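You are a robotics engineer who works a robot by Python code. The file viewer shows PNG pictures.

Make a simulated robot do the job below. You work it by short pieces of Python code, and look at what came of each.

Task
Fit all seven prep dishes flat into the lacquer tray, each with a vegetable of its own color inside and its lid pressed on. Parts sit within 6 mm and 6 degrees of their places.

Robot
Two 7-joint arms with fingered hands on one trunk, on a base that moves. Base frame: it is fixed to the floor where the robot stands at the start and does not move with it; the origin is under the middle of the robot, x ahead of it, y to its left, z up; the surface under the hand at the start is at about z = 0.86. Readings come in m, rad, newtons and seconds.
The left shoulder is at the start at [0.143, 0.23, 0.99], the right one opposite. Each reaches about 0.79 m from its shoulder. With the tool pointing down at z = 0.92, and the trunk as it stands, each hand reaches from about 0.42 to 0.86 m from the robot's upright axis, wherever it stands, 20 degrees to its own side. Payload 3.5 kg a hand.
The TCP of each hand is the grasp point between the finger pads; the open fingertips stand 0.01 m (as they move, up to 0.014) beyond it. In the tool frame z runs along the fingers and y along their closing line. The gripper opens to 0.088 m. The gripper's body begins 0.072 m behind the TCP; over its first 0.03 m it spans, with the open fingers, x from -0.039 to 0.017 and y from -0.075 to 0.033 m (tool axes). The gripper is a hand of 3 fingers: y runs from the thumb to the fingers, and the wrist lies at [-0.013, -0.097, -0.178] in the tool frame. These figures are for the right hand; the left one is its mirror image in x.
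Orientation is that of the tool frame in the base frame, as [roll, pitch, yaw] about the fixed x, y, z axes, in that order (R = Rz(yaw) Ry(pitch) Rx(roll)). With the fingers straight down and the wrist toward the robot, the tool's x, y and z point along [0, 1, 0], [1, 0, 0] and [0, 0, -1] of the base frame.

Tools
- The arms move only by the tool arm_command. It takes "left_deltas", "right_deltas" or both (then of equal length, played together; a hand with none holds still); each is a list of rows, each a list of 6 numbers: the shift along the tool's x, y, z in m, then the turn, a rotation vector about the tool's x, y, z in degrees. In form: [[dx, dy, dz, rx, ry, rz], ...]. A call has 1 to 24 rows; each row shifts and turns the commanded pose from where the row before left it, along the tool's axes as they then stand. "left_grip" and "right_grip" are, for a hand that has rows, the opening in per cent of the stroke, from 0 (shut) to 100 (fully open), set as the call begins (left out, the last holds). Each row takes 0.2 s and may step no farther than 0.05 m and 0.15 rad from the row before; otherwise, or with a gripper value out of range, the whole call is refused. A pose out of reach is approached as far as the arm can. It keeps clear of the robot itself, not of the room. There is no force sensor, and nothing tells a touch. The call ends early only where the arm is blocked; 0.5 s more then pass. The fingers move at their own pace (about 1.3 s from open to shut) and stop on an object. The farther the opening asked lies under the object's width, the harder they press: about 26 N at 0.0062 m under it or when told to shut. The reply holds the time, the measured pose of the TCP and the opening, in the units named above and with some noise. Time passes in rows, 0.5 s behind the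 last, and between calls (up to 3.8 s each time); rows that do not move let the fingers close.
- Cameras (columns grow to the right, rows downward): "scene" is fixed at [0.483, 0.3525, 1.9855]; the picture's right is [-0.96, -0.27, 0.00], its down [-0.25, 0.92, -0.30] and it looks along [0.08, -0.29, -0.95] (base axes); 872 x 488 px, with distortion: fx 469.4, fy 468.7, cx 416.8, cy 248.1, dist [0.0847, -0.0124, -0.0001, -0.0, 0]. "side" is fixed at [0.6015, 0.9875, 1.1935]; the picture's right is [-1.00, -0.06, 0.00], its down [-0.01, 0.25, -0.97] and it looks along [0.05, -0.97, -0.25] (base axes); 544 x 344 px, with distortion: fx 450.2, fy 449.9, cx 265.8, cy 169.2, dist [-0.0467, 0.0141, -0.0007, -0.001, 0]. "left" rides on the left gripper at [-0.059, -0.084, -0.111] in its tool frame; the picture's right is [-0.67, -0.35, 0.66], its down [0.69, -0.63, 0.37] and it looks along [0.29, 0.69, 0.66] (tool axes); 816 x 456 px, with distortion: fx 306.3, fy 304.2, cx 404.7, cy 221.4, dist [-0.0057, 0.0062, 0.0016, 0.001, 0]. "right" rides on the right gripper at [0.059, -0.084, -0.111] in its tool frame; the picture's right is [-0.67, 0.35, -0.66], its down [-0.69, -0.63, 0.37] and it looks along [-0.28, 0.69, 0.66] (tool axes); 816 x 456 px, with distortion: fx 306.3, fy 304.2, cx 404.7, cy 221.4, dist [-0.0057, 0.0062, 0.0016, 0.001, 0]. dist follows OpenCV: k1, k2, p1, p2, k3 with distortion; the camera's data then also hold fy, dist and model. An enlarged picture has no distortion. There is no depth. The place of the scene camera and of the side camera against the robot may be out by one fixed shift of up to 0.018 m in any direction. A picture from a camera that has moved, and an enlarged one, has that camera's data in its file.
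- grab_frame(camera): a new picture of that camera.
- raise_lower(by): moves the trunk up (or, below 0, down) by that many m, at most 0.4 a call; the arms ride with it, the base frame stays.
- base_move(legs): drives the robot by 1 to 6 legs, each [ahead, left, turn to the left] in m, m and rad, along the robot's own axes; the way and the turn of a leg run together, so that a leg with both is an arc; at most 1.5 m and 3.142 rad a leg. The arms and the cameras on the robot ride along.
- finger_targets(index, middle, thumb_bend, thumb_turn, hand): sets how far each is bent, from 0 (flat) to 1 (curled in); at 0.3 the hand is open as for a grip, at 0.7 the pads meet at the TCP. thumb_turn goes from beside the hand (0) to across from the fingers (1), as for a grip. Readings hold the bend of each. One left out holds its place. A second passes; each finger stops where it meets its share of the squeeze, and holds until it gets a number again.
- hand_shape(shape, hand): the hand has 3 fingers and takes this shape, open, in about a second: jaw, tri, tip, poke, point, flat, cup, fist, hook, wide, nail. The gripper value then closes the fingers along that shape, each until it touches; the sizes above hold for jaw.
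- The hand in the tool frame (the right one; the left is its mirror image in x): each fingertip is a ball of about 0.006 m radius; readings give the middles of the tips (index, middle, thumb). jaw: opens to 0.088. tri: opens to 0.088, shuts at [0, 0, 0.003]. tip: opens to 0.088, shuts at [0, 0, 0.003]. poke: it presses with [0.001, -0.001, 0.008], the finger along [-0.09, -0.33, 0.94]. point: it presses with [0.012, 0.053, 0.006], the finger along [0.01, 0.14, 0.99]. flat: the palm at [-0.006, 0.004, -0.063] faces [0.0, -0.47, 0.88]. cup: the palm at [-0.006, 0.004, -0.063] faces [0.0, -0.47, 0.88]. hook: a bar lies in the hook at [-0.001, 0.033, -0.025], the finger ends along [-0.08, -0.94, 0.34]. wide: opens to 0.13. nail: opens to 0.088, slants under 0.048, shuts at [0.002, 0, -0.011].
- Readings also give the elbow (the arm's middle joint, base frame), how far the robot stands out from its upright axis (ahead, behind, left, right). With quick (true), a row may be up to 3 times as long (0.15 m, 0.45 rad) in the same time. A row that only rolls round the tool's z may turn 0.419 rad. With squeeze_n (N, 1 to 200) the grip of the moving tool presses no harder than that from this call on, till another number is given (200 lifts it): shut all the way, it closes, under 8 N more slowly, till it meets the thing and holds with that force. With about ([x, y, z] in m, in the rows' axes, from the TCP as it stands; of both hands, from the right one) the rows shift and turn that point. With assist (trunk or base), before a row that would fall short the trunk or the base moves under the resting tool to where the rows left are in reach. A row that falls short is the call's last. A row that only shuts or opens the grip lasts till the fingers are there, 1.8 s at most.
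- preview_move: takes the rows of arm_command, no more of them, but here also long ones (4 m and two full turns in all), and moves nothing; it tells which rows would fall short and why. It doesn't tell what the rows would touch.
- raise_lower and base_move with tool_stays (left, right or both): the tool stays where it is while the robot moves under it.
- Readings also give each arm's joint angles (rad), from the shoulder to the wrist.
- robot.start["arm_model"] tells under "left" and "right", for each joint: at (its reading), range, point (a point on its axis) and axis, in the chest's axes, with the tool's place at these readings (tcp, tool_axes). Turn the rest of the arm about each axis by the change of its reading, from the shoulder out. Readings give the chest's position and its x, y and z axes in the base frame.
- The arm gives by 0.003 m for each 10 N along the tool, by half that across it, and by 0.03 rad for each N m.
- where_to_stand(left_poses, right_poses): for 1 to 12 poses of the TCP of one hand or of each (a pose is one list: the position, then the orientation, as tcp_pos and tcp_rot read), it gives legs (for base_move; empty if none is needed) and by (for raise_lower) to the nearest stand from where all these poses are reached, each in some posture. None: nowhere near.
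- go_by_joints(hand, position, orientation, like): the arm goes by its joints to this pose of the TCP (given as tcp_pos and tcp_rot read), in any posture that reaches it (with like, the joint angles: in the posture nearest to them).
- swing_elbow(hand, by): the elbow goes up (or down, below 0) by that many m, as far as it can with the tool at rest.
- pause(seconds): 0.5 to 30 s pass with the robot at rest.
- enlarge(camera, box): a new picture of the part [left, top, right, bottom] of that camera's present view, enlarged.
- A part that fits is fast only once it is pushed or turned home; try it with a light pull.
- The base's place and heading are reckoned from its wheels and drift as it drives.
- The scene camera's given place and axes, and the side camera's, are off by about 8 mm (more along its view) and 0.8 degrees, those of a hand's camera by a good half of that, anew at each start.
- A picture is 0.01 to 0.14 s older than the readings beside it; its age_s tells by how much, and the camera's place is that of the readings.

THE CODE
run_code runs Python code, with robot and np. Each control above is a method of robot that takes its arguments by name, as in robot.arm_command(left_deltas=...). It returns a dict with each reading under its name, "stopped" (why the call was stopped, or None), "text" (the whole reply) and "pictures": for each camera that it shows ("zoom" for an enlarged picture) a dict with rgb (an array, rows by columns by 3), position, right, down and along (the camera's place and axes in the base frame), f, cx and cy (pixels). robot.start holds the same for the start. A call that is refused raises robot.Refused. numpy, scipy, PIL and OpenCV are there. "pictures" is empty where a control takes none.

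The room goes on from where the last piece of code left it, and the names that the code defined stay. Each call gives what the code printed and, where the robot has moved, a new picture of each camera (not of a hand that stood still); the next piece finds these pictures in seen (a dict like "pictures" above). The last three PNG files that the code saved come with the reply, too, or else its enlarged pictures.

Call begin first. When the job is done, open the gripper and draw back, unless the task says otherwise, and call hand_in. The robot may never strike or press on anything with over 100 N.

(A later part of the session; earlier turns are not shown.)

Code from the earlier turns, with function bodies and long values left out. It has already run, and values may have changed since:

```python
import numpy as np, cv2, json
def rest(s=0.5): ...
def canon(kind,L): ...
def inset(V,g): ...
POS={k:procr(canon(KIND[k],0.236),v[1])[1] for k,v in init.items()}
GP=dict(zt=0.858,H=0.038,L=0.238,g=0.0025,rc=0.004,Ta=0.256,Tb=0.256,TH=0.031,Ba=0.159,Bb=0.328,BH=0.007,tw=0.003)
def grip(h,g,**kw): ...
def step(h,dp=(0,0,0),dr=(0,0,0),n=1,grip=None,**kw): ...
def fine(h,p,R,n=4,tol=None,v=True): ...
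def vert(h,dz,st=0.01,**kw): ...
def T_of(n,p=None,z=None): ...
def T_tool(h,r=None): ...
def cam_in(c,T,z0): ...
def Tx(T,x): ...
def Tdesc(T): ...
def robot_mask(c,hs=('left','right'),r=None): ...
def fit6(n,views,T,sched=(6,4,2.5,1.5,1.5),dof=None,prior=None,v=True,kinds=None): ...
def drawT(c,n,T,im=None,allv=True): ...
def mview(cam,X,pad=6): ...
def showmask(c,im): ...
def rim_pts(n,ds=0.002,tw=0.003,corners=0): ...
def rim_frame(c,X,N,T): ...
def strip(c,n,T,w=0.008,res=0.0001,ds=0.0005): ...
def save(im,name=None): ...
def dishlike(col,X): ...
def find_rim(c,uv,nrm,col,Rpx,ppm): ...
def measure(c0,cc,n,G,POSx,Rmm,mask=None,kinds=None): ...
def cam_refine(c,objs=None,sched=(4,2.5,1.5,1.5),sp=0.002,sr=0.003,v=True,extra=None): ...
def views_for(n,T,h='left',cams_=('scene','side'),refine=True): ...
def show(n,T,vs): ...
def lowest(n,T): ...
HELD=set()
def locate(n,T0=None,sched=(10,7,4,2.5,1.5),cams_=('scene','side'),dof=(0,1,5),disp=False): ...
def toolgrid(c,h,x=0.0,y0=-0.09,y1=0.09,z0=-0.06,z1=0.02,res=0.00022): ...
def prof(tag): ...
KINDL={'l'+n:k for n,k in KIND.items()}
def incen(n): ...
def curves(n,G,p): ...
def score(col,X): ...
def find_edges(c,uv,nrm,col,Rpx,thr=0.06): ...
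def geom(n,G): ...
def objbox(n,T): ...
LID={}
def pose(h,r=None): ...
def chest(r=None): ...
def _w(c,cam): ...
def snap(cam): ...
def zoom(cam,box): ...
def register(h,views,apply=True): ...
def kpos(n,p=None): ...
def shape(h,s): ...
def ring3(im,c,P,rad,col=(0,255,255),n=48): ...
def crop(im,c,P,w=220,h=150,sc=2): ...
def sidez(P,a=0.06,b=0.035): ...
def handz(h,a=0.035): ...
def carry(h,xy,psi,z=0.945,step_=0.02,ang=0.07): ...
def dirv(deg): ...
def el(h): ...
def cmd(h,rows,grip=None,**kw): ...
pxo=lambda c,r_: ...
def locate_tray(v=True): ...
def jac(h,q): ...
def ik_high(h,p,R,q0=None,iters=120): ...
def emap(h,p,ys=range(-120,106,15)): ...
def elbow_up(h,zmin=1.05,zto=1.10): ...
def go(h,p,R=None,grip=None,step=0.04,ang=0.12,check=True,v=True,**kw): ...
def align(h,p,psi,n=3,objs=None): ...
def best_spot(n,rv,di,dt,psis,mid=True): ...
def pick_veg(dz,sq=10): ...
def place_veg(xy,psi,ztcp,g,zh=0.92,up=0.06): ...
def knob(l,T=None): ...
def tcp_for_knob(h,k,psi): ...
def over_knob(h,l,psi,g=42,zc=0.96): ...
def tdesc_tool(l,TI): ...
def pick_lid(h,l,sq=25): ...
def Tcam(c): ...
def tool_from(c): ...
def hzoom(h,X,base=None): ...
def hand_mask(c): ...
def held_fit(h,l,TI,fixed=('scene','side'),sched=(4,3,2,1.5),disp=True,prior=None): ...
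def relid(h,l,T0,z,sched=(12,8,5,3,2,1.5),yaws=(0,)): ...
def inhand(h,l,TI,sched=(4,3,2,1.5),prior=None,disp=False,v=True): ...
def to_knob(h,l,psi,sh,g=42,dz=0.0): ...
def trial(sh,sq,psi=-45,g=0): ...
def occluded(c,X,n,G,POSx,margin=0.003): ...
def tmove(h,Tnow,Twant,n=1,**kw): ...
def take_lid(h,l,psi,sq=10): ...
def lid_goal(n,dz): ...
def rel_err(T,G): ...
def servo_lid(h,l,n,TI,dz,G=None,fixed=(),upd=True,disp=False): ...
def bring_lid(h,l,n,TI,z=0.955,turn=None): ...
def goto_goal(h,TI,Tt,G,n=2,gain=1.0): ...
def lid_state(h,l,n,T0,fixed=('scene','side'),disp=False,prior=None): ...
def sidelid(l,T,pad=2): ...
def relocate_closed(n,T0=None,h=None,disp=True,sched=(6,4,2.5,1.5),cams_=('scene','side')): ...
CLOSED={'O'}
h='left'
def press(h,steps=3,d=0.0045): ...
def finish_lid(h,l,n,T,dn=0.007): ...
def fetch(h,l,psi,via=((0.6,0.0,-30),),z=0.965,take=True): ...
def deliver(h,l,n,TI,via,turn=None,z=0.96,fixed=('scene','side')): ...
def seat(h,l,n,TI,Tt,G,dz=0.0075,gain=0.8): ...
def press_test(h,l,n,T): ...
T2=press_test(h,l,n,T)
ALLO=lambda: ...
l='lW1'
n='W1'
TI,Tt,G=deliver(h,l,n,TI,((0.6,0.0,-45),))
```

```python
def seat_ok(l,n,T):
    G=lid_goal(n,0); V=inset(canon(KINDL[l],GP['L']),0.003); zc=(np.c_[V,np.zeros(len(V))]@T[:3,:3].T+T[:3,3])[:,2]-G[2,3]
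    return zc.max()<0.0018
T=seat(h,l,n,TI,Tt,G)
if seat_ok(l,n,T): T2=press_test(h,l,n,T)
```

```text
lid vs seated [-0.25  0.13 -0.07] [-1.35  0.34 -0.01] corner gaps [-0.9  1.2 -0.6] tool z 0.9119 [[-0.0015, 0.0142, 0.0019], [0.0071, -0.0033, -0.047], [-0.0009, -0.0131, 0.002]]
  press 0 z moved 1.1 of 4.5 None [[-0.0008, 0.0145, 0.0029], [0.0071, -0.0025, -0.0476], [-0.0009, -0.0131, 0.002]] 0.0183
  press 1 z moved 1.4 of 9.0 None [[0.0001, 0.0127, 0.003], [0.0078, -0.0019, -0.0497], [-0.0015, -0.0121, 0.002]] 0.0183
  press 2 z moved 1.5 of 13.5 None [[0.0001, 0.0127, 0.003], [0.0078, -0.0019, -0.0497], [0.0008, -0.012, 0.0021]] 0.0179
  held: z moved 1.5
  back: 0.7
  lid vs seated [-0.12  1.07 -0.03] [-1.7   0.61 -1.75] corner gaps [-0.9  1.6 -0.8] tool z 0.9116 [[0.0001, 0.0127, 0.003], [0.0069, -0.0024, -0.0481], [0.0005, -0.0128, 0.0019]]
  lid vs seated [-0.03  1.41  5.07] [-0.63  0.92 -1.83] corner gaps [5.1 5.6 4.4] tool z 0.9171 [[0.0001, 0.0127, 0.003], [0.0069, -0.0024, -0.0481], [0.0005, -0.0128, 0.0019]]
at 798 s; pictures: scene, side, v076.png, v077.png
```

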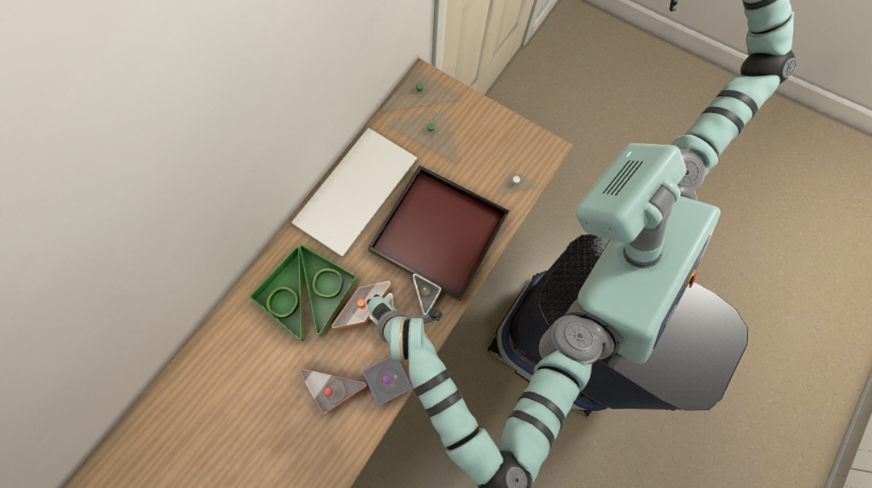

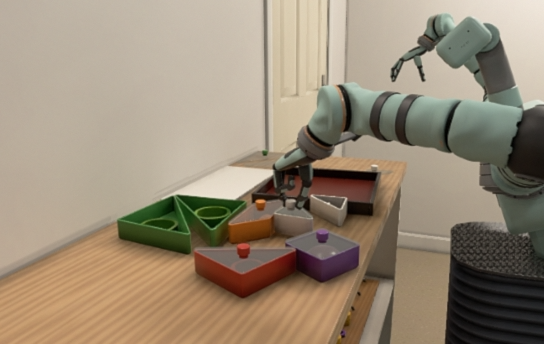

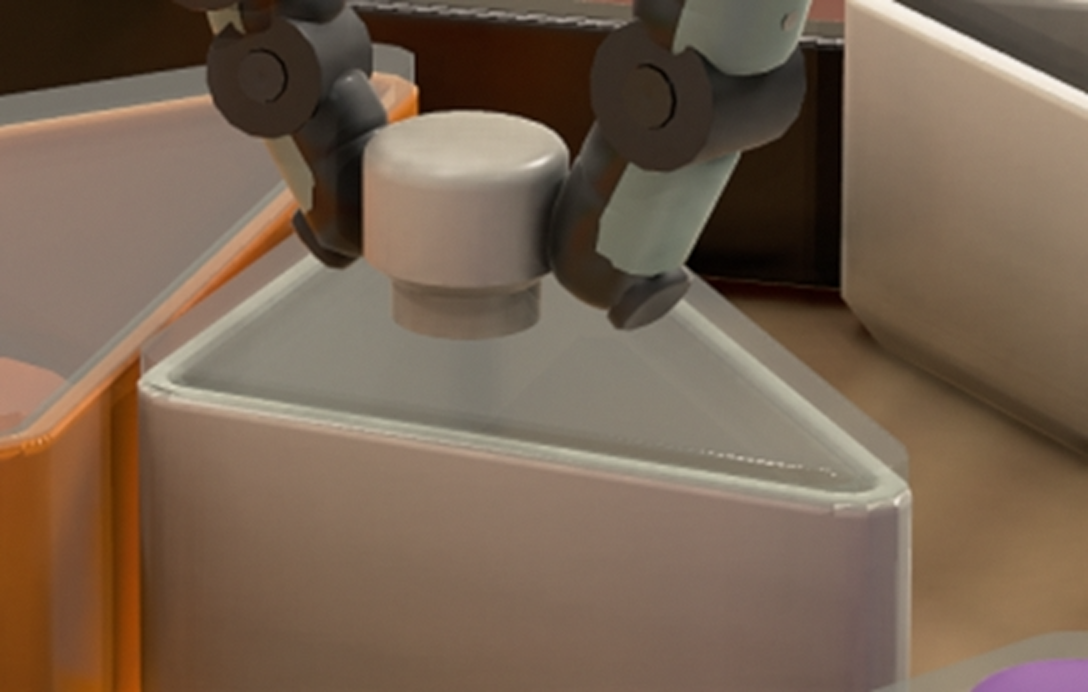

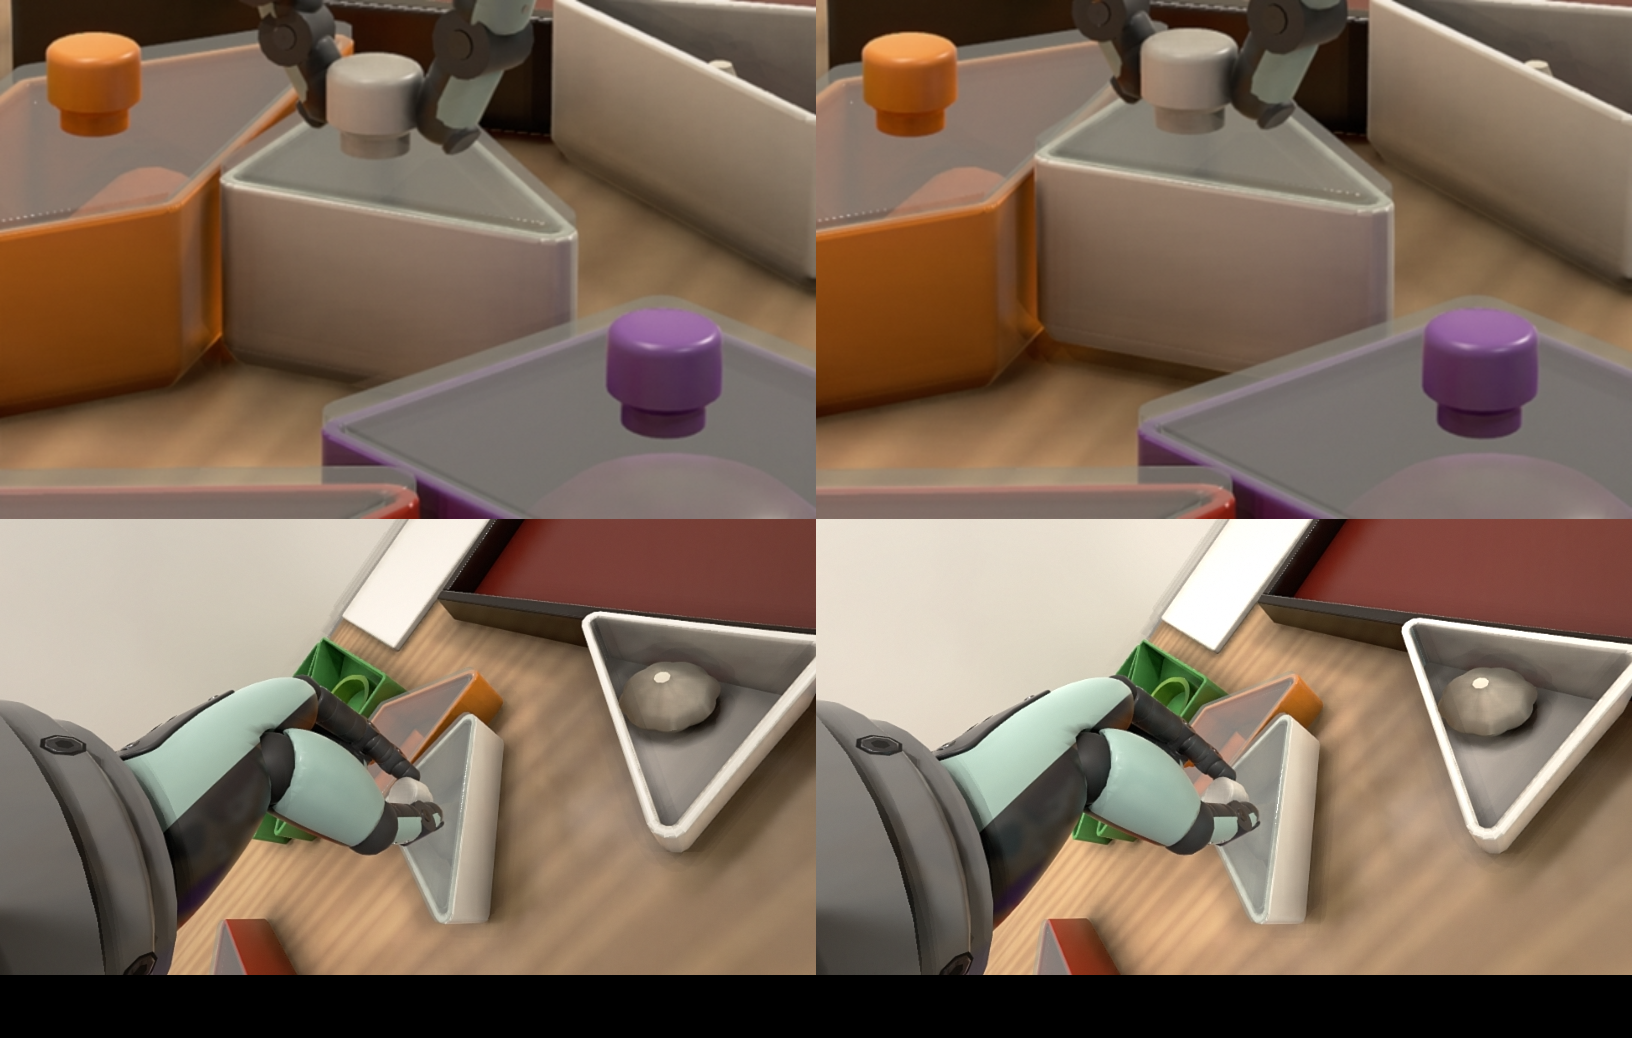

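```python
T=finish_lid(h,l,n,T2)
l='lW2'; n='W2'
TI=fetch(h,l,-20,via=((0.58,-0.05,-30),))
```

```text
fit lW1 xyz=[0.6031, 0.2042, 0.9] th=-69.57 tiltvec=[0.0, 0.0] n [53, 6, 71] med 0.53 sd [0.11 0.2  0.  ] [0.   0.   0.26]
t=809.6 left p=[0.385, -0.221, 0.9401] yaw=-20.01 zt=[0.004, 0.003, -1.0] w=0.0385 stop=None err [-0.1, 0.7, -0.2] [0.16, -0.22, -0.01] elbow z 1.1821
elbow=[0.4195, 0.0787, 1.1821] q=[2.606, 0.581, -1.51, 1.939, 2.105, -1.763, 2.44]
cam left n 74 med 0.51 true-minus-read at TCP (mm) [ 0.1 -0.2  0.1] rot [-0.02 -0.    0.  ] sd [0.4 0.4 0.5 1.2 1.4 1.2]
relid lW2 63 xyz=[0.3815, -0.2166, 0.8653] th=-151.01 tiltvec=[0.0, 0.0]
last correction [ 0.5  0.7 -0.3]
    knob base in tool [-0.1, -1.6, 11.8] normal tilt(deg) [0.18, -0.06] yaw -131.33 [[0.0, 0.0236, 0.0036], [0.0067, -0.003, -0.0408], [-0.0001, -0.0251, 0.0013]] 0.0385
    knob base in tool [0.2, -2.5, 12.6] normal tilt(deg) [0.88, -0.22] yaw -131.58 [[-0.0002, 0.0111, 0.0045], [0.0063, -0.0031, -0.0449], [-0.0005, -0.0149, 0.0035]] 0.0121
    knob base in tool [0.4, -2.2, 12.9] normal tilt(deg) [0.67, -0.61] yaw -130.66 [[0.0002, 0.0127, 0.0046], [0.0074, -0.0027, -0.0481], [-0.0005, -0.0153, 0.0019]] 0.0128
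    knob base in tool [0.4, -2.2, 12.9] normal tilt(deg) [0.67, -0.62] yaw -130.64 [[0.0002, 0.0127, 0.0046], [0.0074, -0.0027, -0.0481], [-0.0005, -0.0153, 0.0019]] 0.0128
at 821 s; pictures: scene, left, side, v078.png, v079.png, v080.png
```

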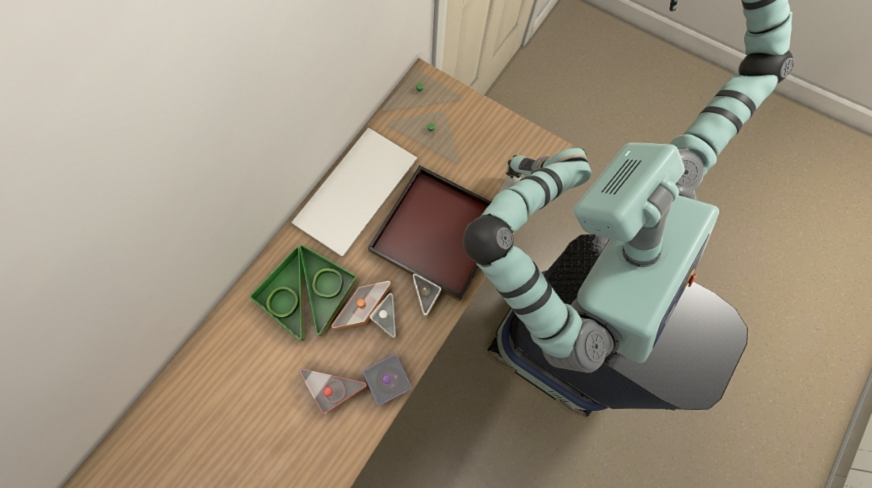

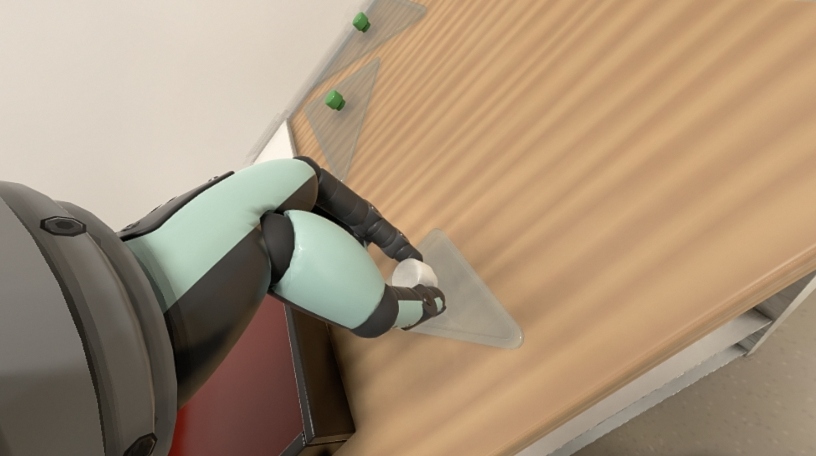

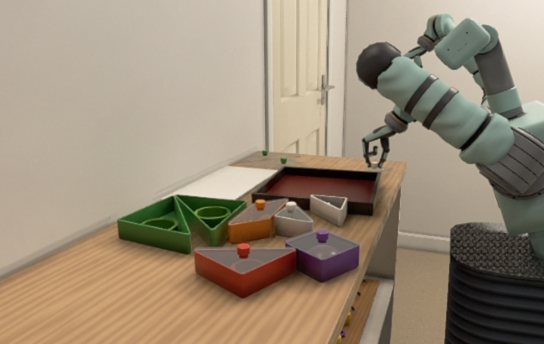

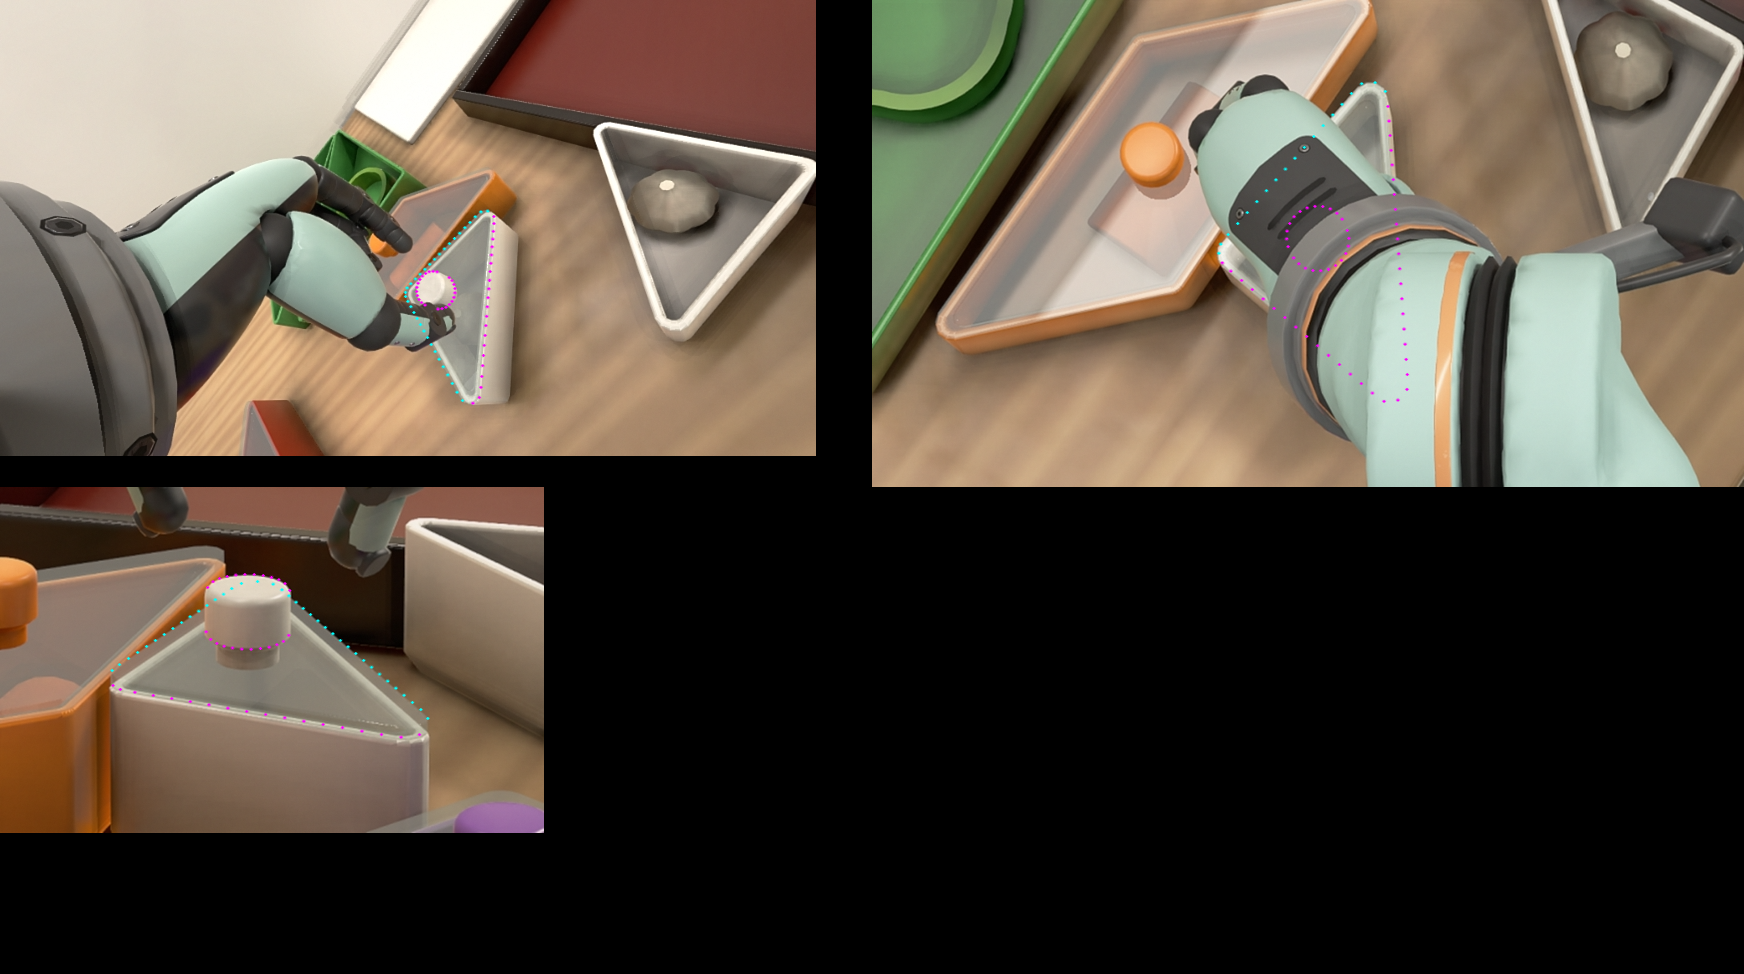

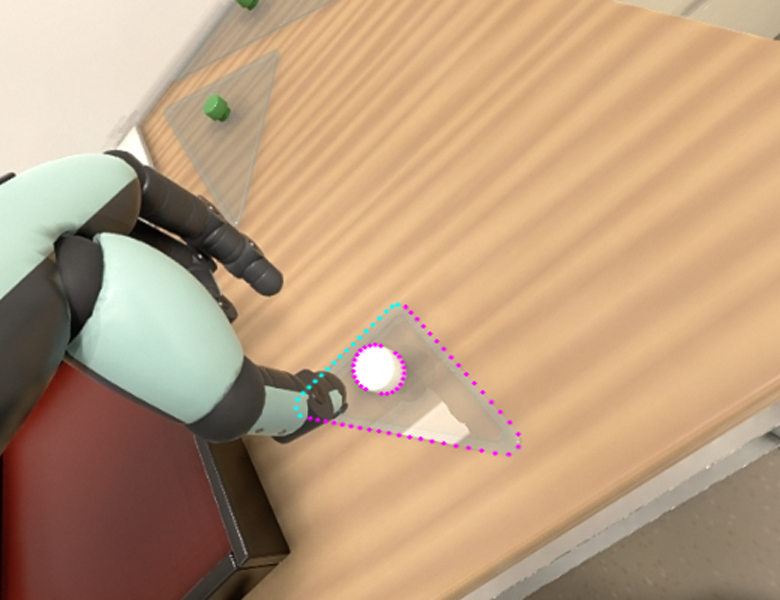

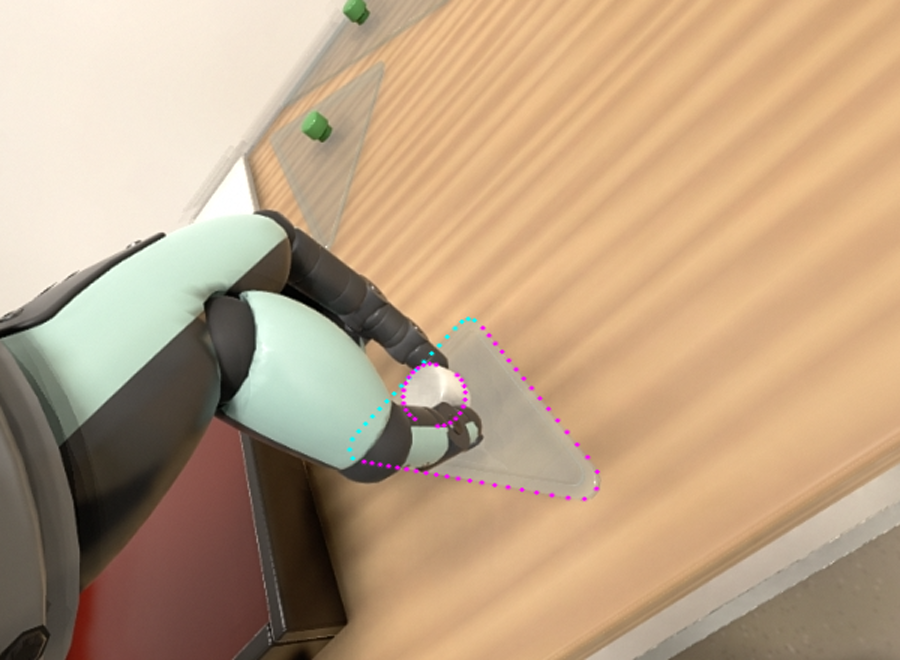

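```python
def set_lid(h,l,TI,xy,th,z,zc=None,via=()):
    G=T_of(l,np.r_[xy,np.radians(th)],z); W=G@np.linalg.inv(TI); p,R=pose(h); zc=zc or W[2,3]+0.03
    if p[2]<zc: vert(h,zc-p[2],0.012)
    for x,y,a in via: go(h,[x,y,zc],a,step=0.02,ang=0.07,v=False)
    go(h,[W[0,3],W[1,3],zc],W[:3,:3],step=0.02,ang=0.07,v=False); elbow_up(h)
    TI=inhand(h,l,TI,sched=(5,4,3,2,1.5)); W=G@np.linalg.inv(TI)
    go(h,W[:3,3]+[0,0,0.008],W[:3,:3],step=0.01,v=False); fine(h,W[:3,3]+[0,0,0.005],W[:3,:3],2,v=False); step(h,(0,0,-0.0055),n=3); rest()
    TI=inhand(h,l,TI); T=T_tool(h)@TI; print('  set at',Tdesc(T)); grip(h,42); vert(h,0.03,0.01)
    c=relid(h,l,T,z,sched=(5,3,2,1.5)); return c
c=set_lid(h,l,TI,(0.45,-0.28),121.1,GP['lz']); print(el(h))
k=knob(l); go(h,[*tcp_for_knob(h,k,-35),k[2]+0.045],-35,step=0.03,ang=0.08); c=relid(h,l,LID[l],GP['lz'],sched=(5,3,2,1.5))
TI=take_lid(h,l,-35); TI=inhand(h,l,TI,disp=True)
```

```text
elbow 1.025 -> 1.100
    knob base in tool [0.6, -2.1, 13.1] normal tilt(deg) [-0.32, -1.27] yaw -128.66 [[0.0002, 0.0127, 0.0046], [0.0072, -0.0018, -0.048], [0.0, -0.0155, 0.0023]] 0.0128
    knob base in tool [0.8, -2.2, 13.0] normal tilt(deg) [0.48, -0.7] yaw -128.81 [[0.0002, 0.0127, 0.0046], [0.0072, -0.0018, -0.048], [0.0, -0.0155, 0.0023]] 0.0129
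  set at xyz=[0.4508, -0.281, 0.8654] th=120.83 tiltvec=[-0.82, -0.32]
cam left n 5 med 0.65 true-minus-read at TCP (mm) [ 0.3 -0.3  0.9] rot [-0.04 -0.04 -0.  ] sd [0.9 1.2 1.1 2.  1.8 1.9]
relid lW2 48 xyz=[0.4525, -0.2835, 0.8653] th=120.78 tiltvec=[0.0, 0.0]
elbow=[0.4891, 0.0975, 1.0567] q=[2.11, 0.611, -1.278, 1.496, 2.281, -1.176, 0.035]
t=840.4 left p=[0.4508, -0.289, 0.9094] yaw=-34.85 zt=[-0.001, 0.002, -1.0] w=0.0383 stop=None err [1.1, -1.7, -0.9] [0.1, 0.04, 0.15] elbow z 1.1813
cam left n 47 med 0.24 true-minus-read at TCP (mm) [ 0.1  0.4 -0.1] rot [-0.05  0.    0.05] sd [0.7 0.7 0.7 1.6 1.7 1.3]
relid lW2 55 xyz=[0.4502, -0.282, 0.8653] th=120.83 tiltvec=[0.0, 0.0]
last correction [0.6 0.3 0.9]
    knob base in tool [-0.6, -1.0, 12.4] normal tilt(deg) [-0.06, -0.12] yaw 155.92 [[-0.0005, 0.0261, 0.003], [0.0069, -0.003, -0.0399], [0.0001, -0.0244, 0.0024]] 0.0383
    knob base in tool [-0.1, -0.7, 12.1] normal tilt(deg) [-0.17, -0.05] yaw 157.30 [[0.0002, 0.0132, 0.003], [0.0064, -0.003, -0.0467], [-0.0001, -0.0148, 0.0024]] 0.0172
    knob base in tool [-0.2, -0.6, 12.1] normal tilt(deg) [-0.76, 0.15] yaw 157.45 [[0.0002, 0.0132, 0.003], [0.0064, -0.003, -0.0467], [-0.0001, -0.0148, 0.0024]] 0.0172
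    knob base in tool [-0.2, -0.6, 12.2] normal tilt(deg) [-0.79, 0.17] yaw 157.43 [[0.0002, 0.0132, 0.003], [0.0064, -0.003, -0.0467], [-0.0001, -0.0148, 0.0024]] 0.0172
at 851 s; pictures: scene, left, side, v081.png
```

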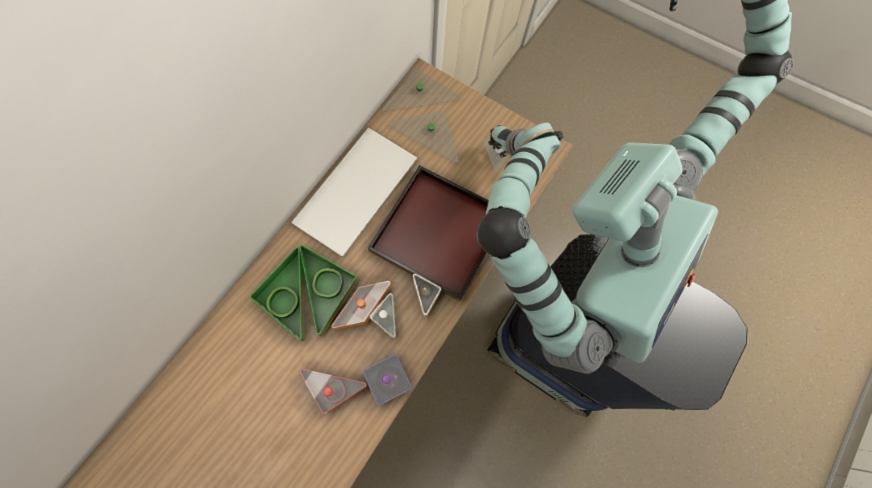

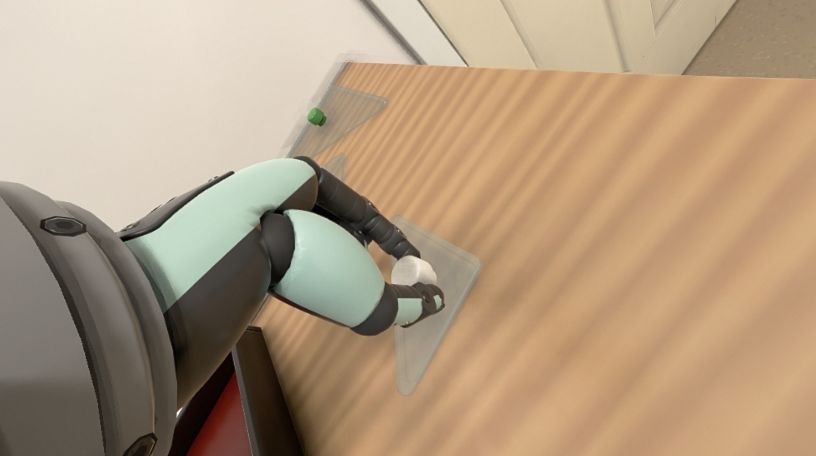

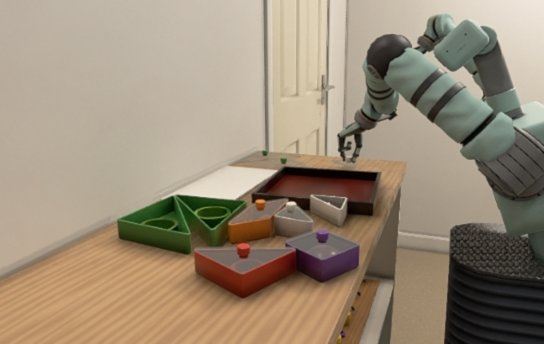

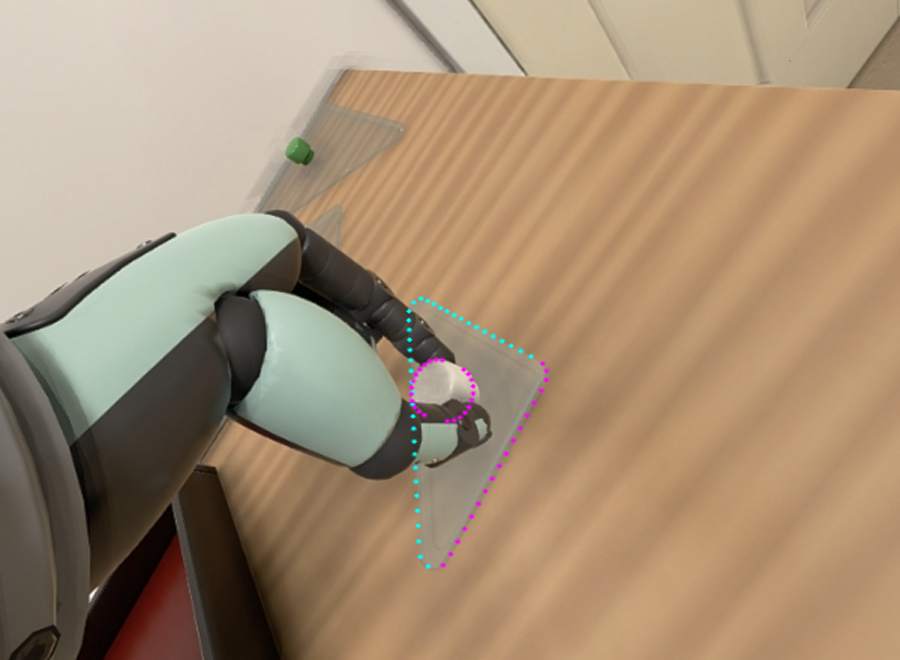

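```python
TI,Tt,G=deliver(h,l,n,TI,((0.56,-0.08,-35),)); print(el(h))
```

```text
knob base in tool [-0.6, -1.1, 11.2] normal tilt(deg) [-1.06, 1.11] yaw 157.47 [[0.0002, 0.0132, 0.003], [0.0064, -0.003, -0.0467], [-0.0001, -0.0148, 0.0024]] 0.0172
t=861.0 left p=[0.5261, 0.1254, 0.9338] yaw=-36.03 zt=[-0.004, 0.028, -1.0] w=0.0159 stop=None elbow=[0.3227, 0.4415, 1.0633] q=[2.594, 1.998, -1.806, 2.361, 2.049, -1.407, 1.007]
    knob base in tool [-0.9, -1.1, 11.3] normal tilt(deg) [-0.33, -0.87] yaw 159.73 [[0.0009, 0.0131, 0.0028], [0.0064, -0.003, -0.0467], [0.0001, -0.0134, 0.0024]] 0.0159
cam left n 210 med 0.33 true-minus-read at TCP (mm) [-0.2 -0.1 -0.9] rot [-0.09 -0.1   0.04] sd [0.3 0.3 0.3 1.4 1.1 0.8]
  dish seen vs known [-0.07  0.08  0.  ] [ 0.    0.   -0.03]
fit lW2 xyz=[0.529, 0.1283, 0.9223] th=123.58 tiltvec=[1.81, 1.4] n [40, 3, 61] med 0.52 sd [0.17 0.2  0.14] [0.25 0.29 0.24]
    knob base in tool [-0.8, -1.0, 11.7] normal tilt(deg) [-0.55, -1.13] yaw 159.66
  lid minus goal [ 0.92  0.27 11.26] [1.84 1.36 2.54]
cam left n 203 med 0.36 true-minus-read at TCP (mm) [-0.3 -0.6 -0.9] rot [-0.06 -0.06 -0.1 ] sd [0.3 0.3 0.3 1.3 1.1 0.9]
  dish seen vs known [-0.13  0.01  0.  ] [ 0.    0.   -0.04]
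fit lW2 xyz=[0.5282, 0.1281, 0.9114] th=120.66 tiltvec=[-0.16, 0.18] n [40, 5, 58] med 0.54 sd [0.18 0.18 0.15] [0.26 0.29 0.25]
    knob base in tool [-0.6, -1.3, 11.8] normal tilt(deg) [-0.74, -1.23] yaw 159.58
  lid minus goal [0.23 0.17 4.32] [-0.16  0.18 -0.37]
cam left n 193 med 0.35 true-minus-read at TCP (mm) [-0.3 -0.6 -2. ] rot [-0.06 -0.01 -0.04] sd [0.3 0.3 0.3 1.4 1.1 0.9]
  dish seen vs known [-0.08 -0.03  0.  ] [ 0.    0.   -0.05]
fit lW2 xyz=[0.5279, 0.1276, 0.9063] th=120.94 tiltvec=[-0.31, 0.36] n [41, 4, 58] med 0.63 sd [0.18 0.17 0.17] [0.26 0.29 0.25]
    knob base in tool [-0.6, -1.2, 11.8] normal tilt(deg) [-0.98, -1.25] yaw 159.42
  lid minus goal [-0.19 -0.24 -0.71] [-0.31  0.36 -0.09]
elbow=[0.3119, 0.4511, 1.0545] q=[2.555, 2.047, -1.833, 2.402, 1.972, -1.295, 0.927]
at 864 s; pictures: scene, left, side, v082.png, v083.png
```

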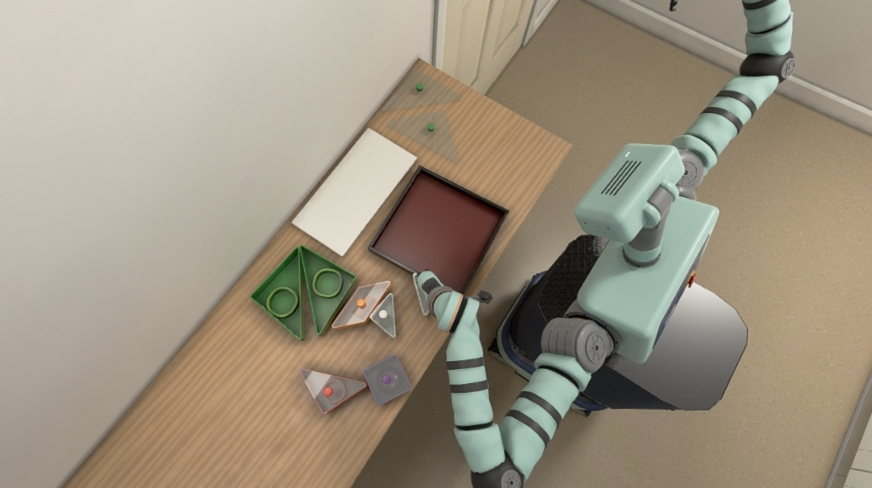

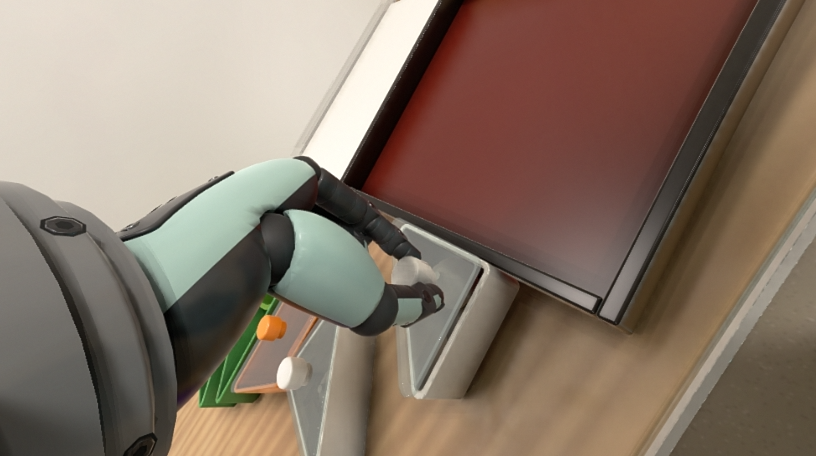

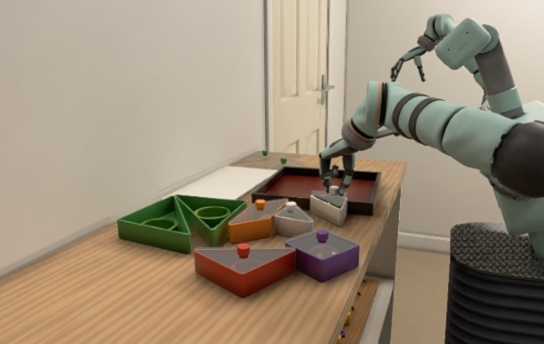

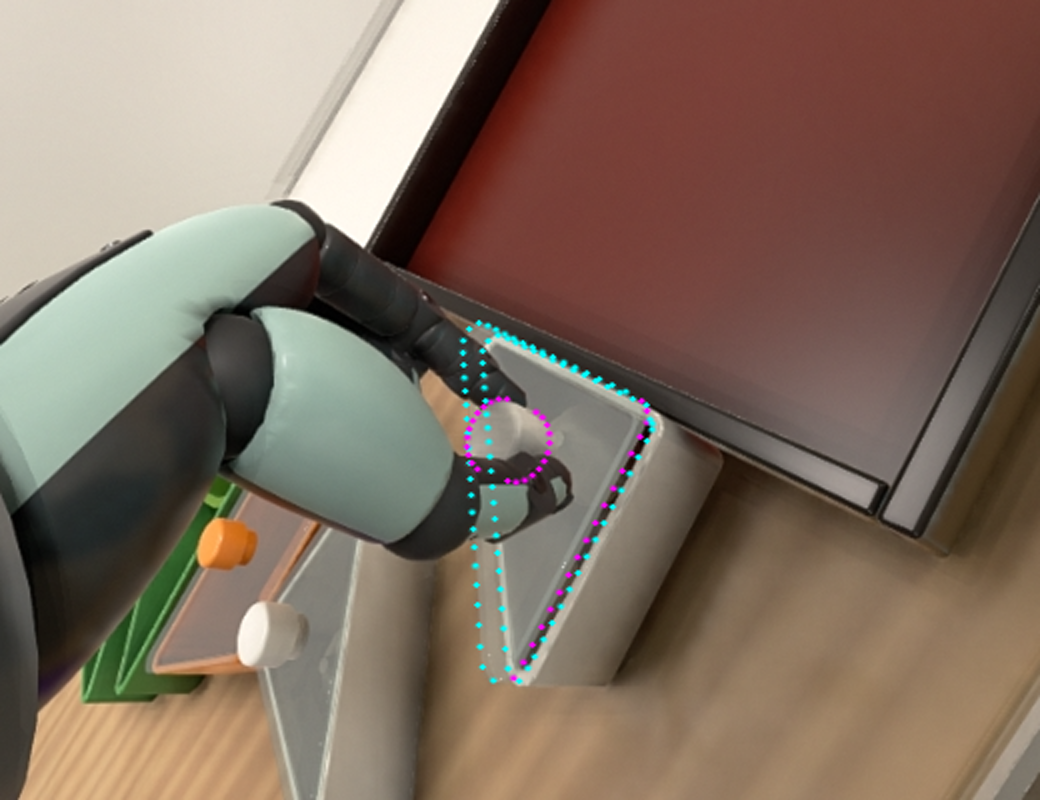

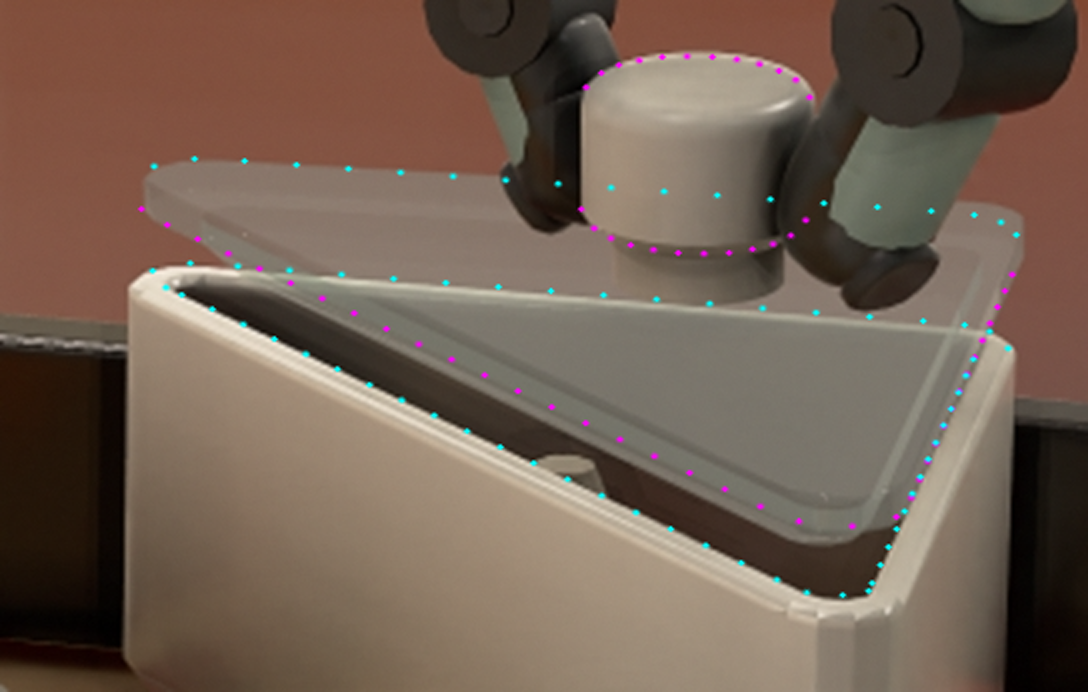

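```python
T=seat(h,l,n,TI,Tt,G)
if seat_ok(l,n,T): T2=press_test(h,l,n,T)
print(el(h))
```

```text
lid vs seated [-0.75  0.01 -0.79] [-0.85  0.12 -0.37] corner gaps [-0.3 -1.6 -0.5] tool z 0.9107 [[0.0009, 0.0131, 0.0028], [0.0064, -0.003, -0.0467], [0.0001, -0.0134, 0.0024]]
  press 0 z moved 0.1 of 4.5 None [[-0.0013, 0.0131, 0.0028], [0.0071, -0.0013, -0.0477], [0.0001, -0.0134, 0.0024]] 0.0164
  press 1 z moved 0.1 of 9.0 None [[-0.0013, 0.0131, 0.0028], [0.0071, -0.0025, -0.0488], [0.0001, -0.0134, 0.0024]] 0.0139
  press 2 z moved 0.2 of 13.5 None [[-0.0013, 0.0131, 0.0028], [0.0071, -0.0025, -0.0488], [0.0001, -0.0134, 0.0024]] 0.014
  held: z moved 0.2
  back: -0.1
  lid vs seated [ 0.27 -0.2  -0.4 ] [-0.53 -0.04  0.05] corner gaps [-0.  -0.9 -0.2] tool z 0.9111 [[0.0004, 0.0137, 0.0033], [0.0074, -0.0028, -0.0482], [0.0001, -0.0134, 0.0024]]
  lid vs seated [0.76 0.4  4.45] [ 0.13  0.81 -1.17] corner gaps [3.8 4.7 4.8] tool z 0.9161 [[-0.0001, 0.014, 0.0035], [0.0074, -0.0028, -0.0482], [0.0012, -0.0128, 0.0021]]
elbow=[0.315, 0.4497, 1.0563] q=[2.527, 2.047, -1.812, 2.409, 1.957, -1.286, 0.929]
at 875 s; pictures: scene, side, v084.png, v085.png
```

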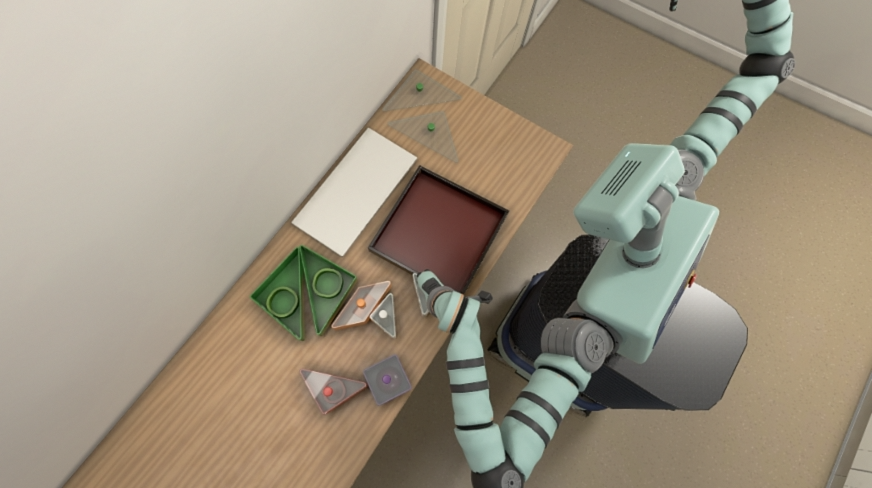

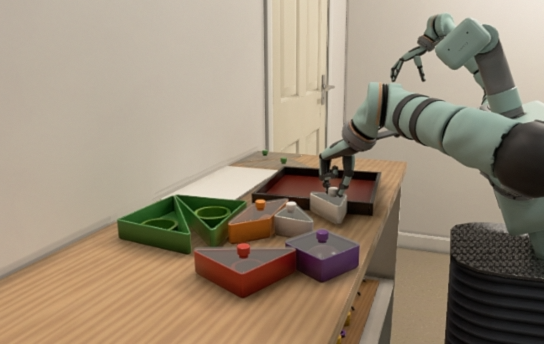

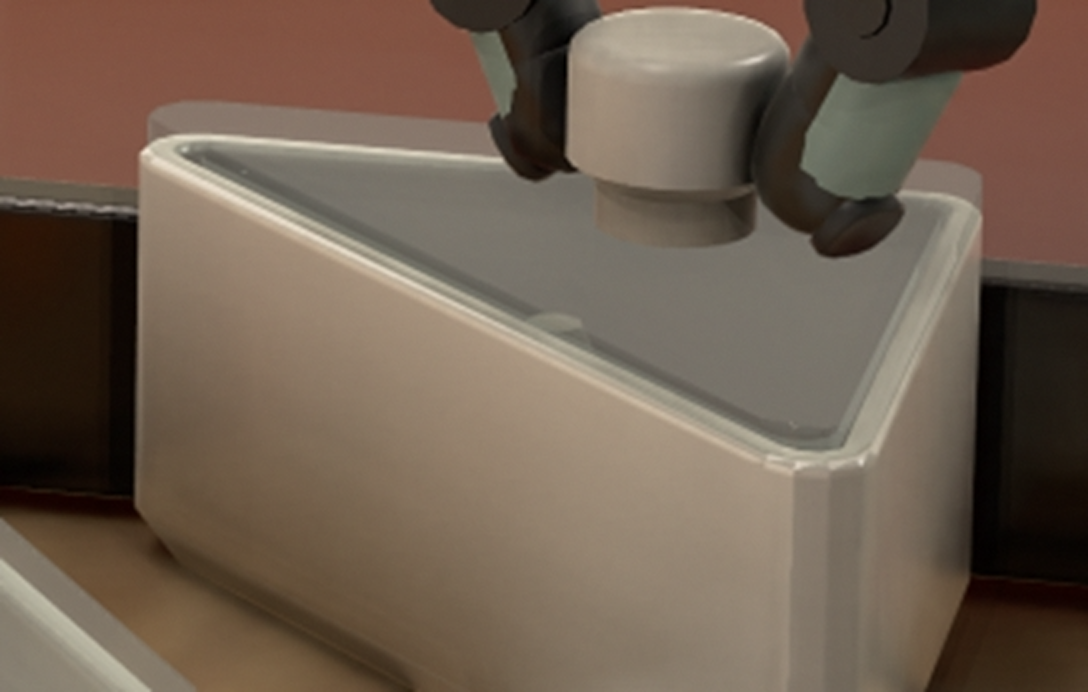

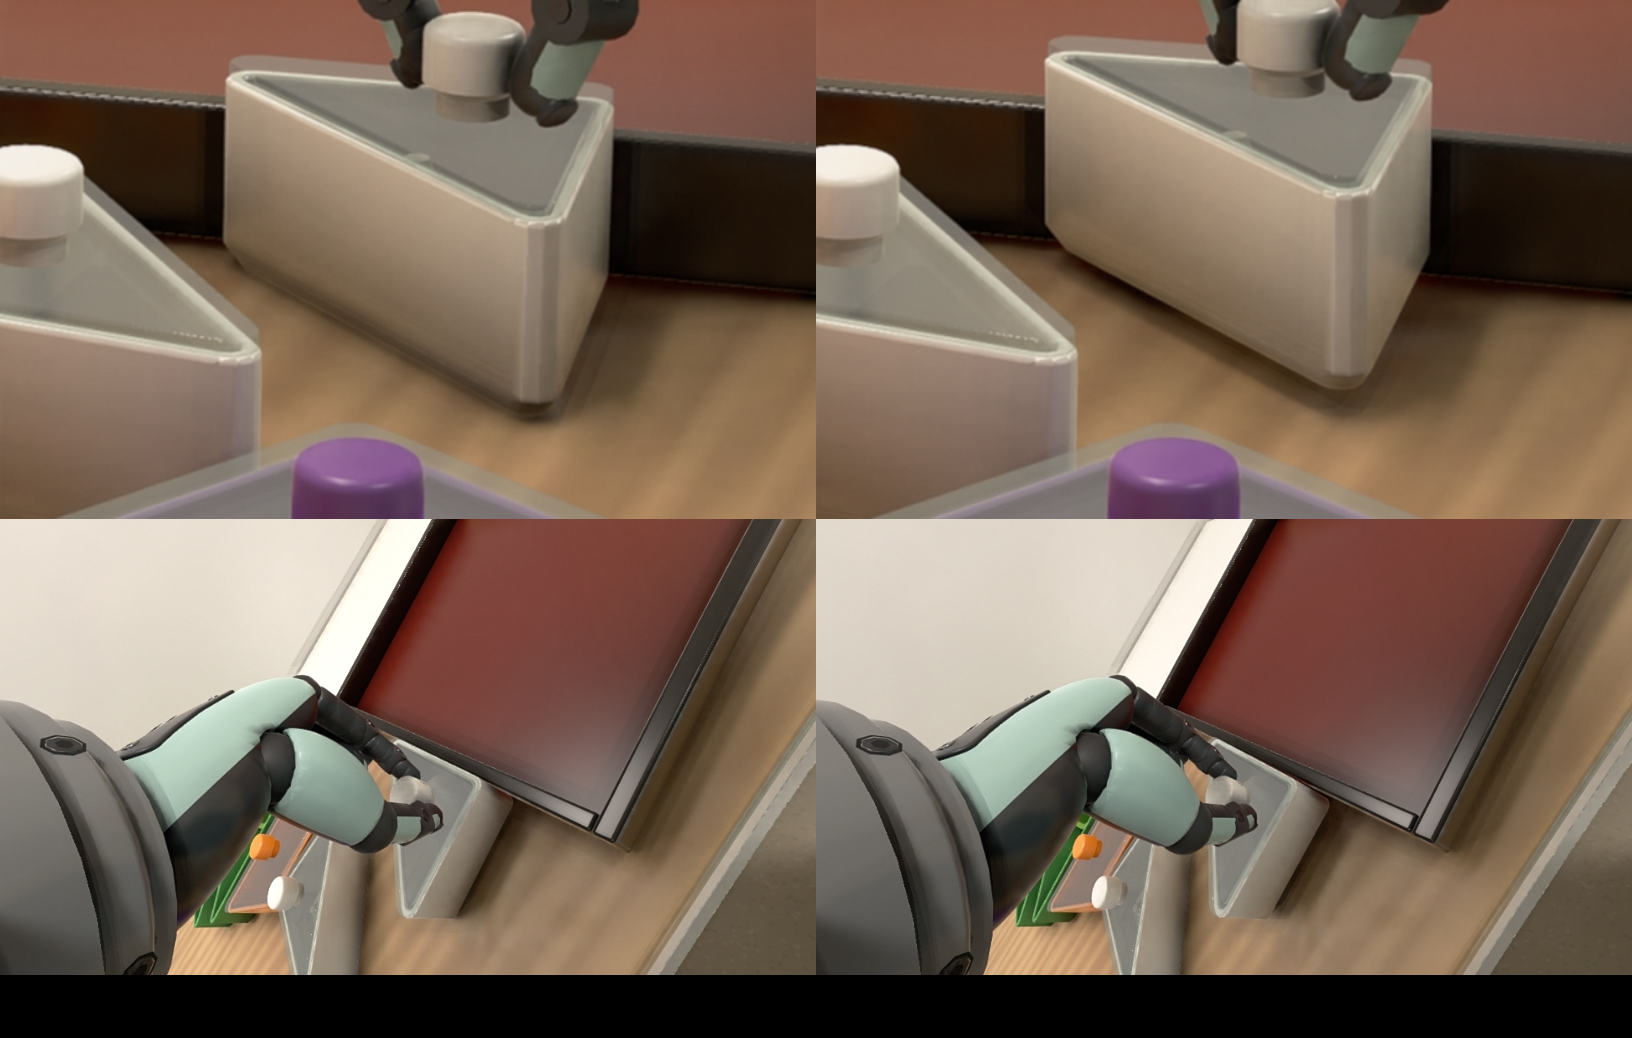

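```python
d=0.043*np.array([0.32,0.947,0]); step(h,d+[0,0,0.002],n=6); rest()
T2b=T2.copy(); T2b[:3,3]+=d; POS[n][:2]+=d[:2]
T=finish_lid(h,l,n,T2b,dn=0.009); print(el(h))
```

```text
fit lW2 xyz=[0.5416, 0.1678, 0.9] th=118.11 tiltvec=[0.0, 0.0] n [56, 4, 64] med 0.81 sd [0.16 0.21 0.  ] [0.   0.   0.34]
elbow=[0.2932, 0.4594, 1.0443] q=[2.501, 2.136, -1.74, 2.311, 2.093, -1.356, 0.75]
at 881 s; pictures: scene, left, side, v086.png
```

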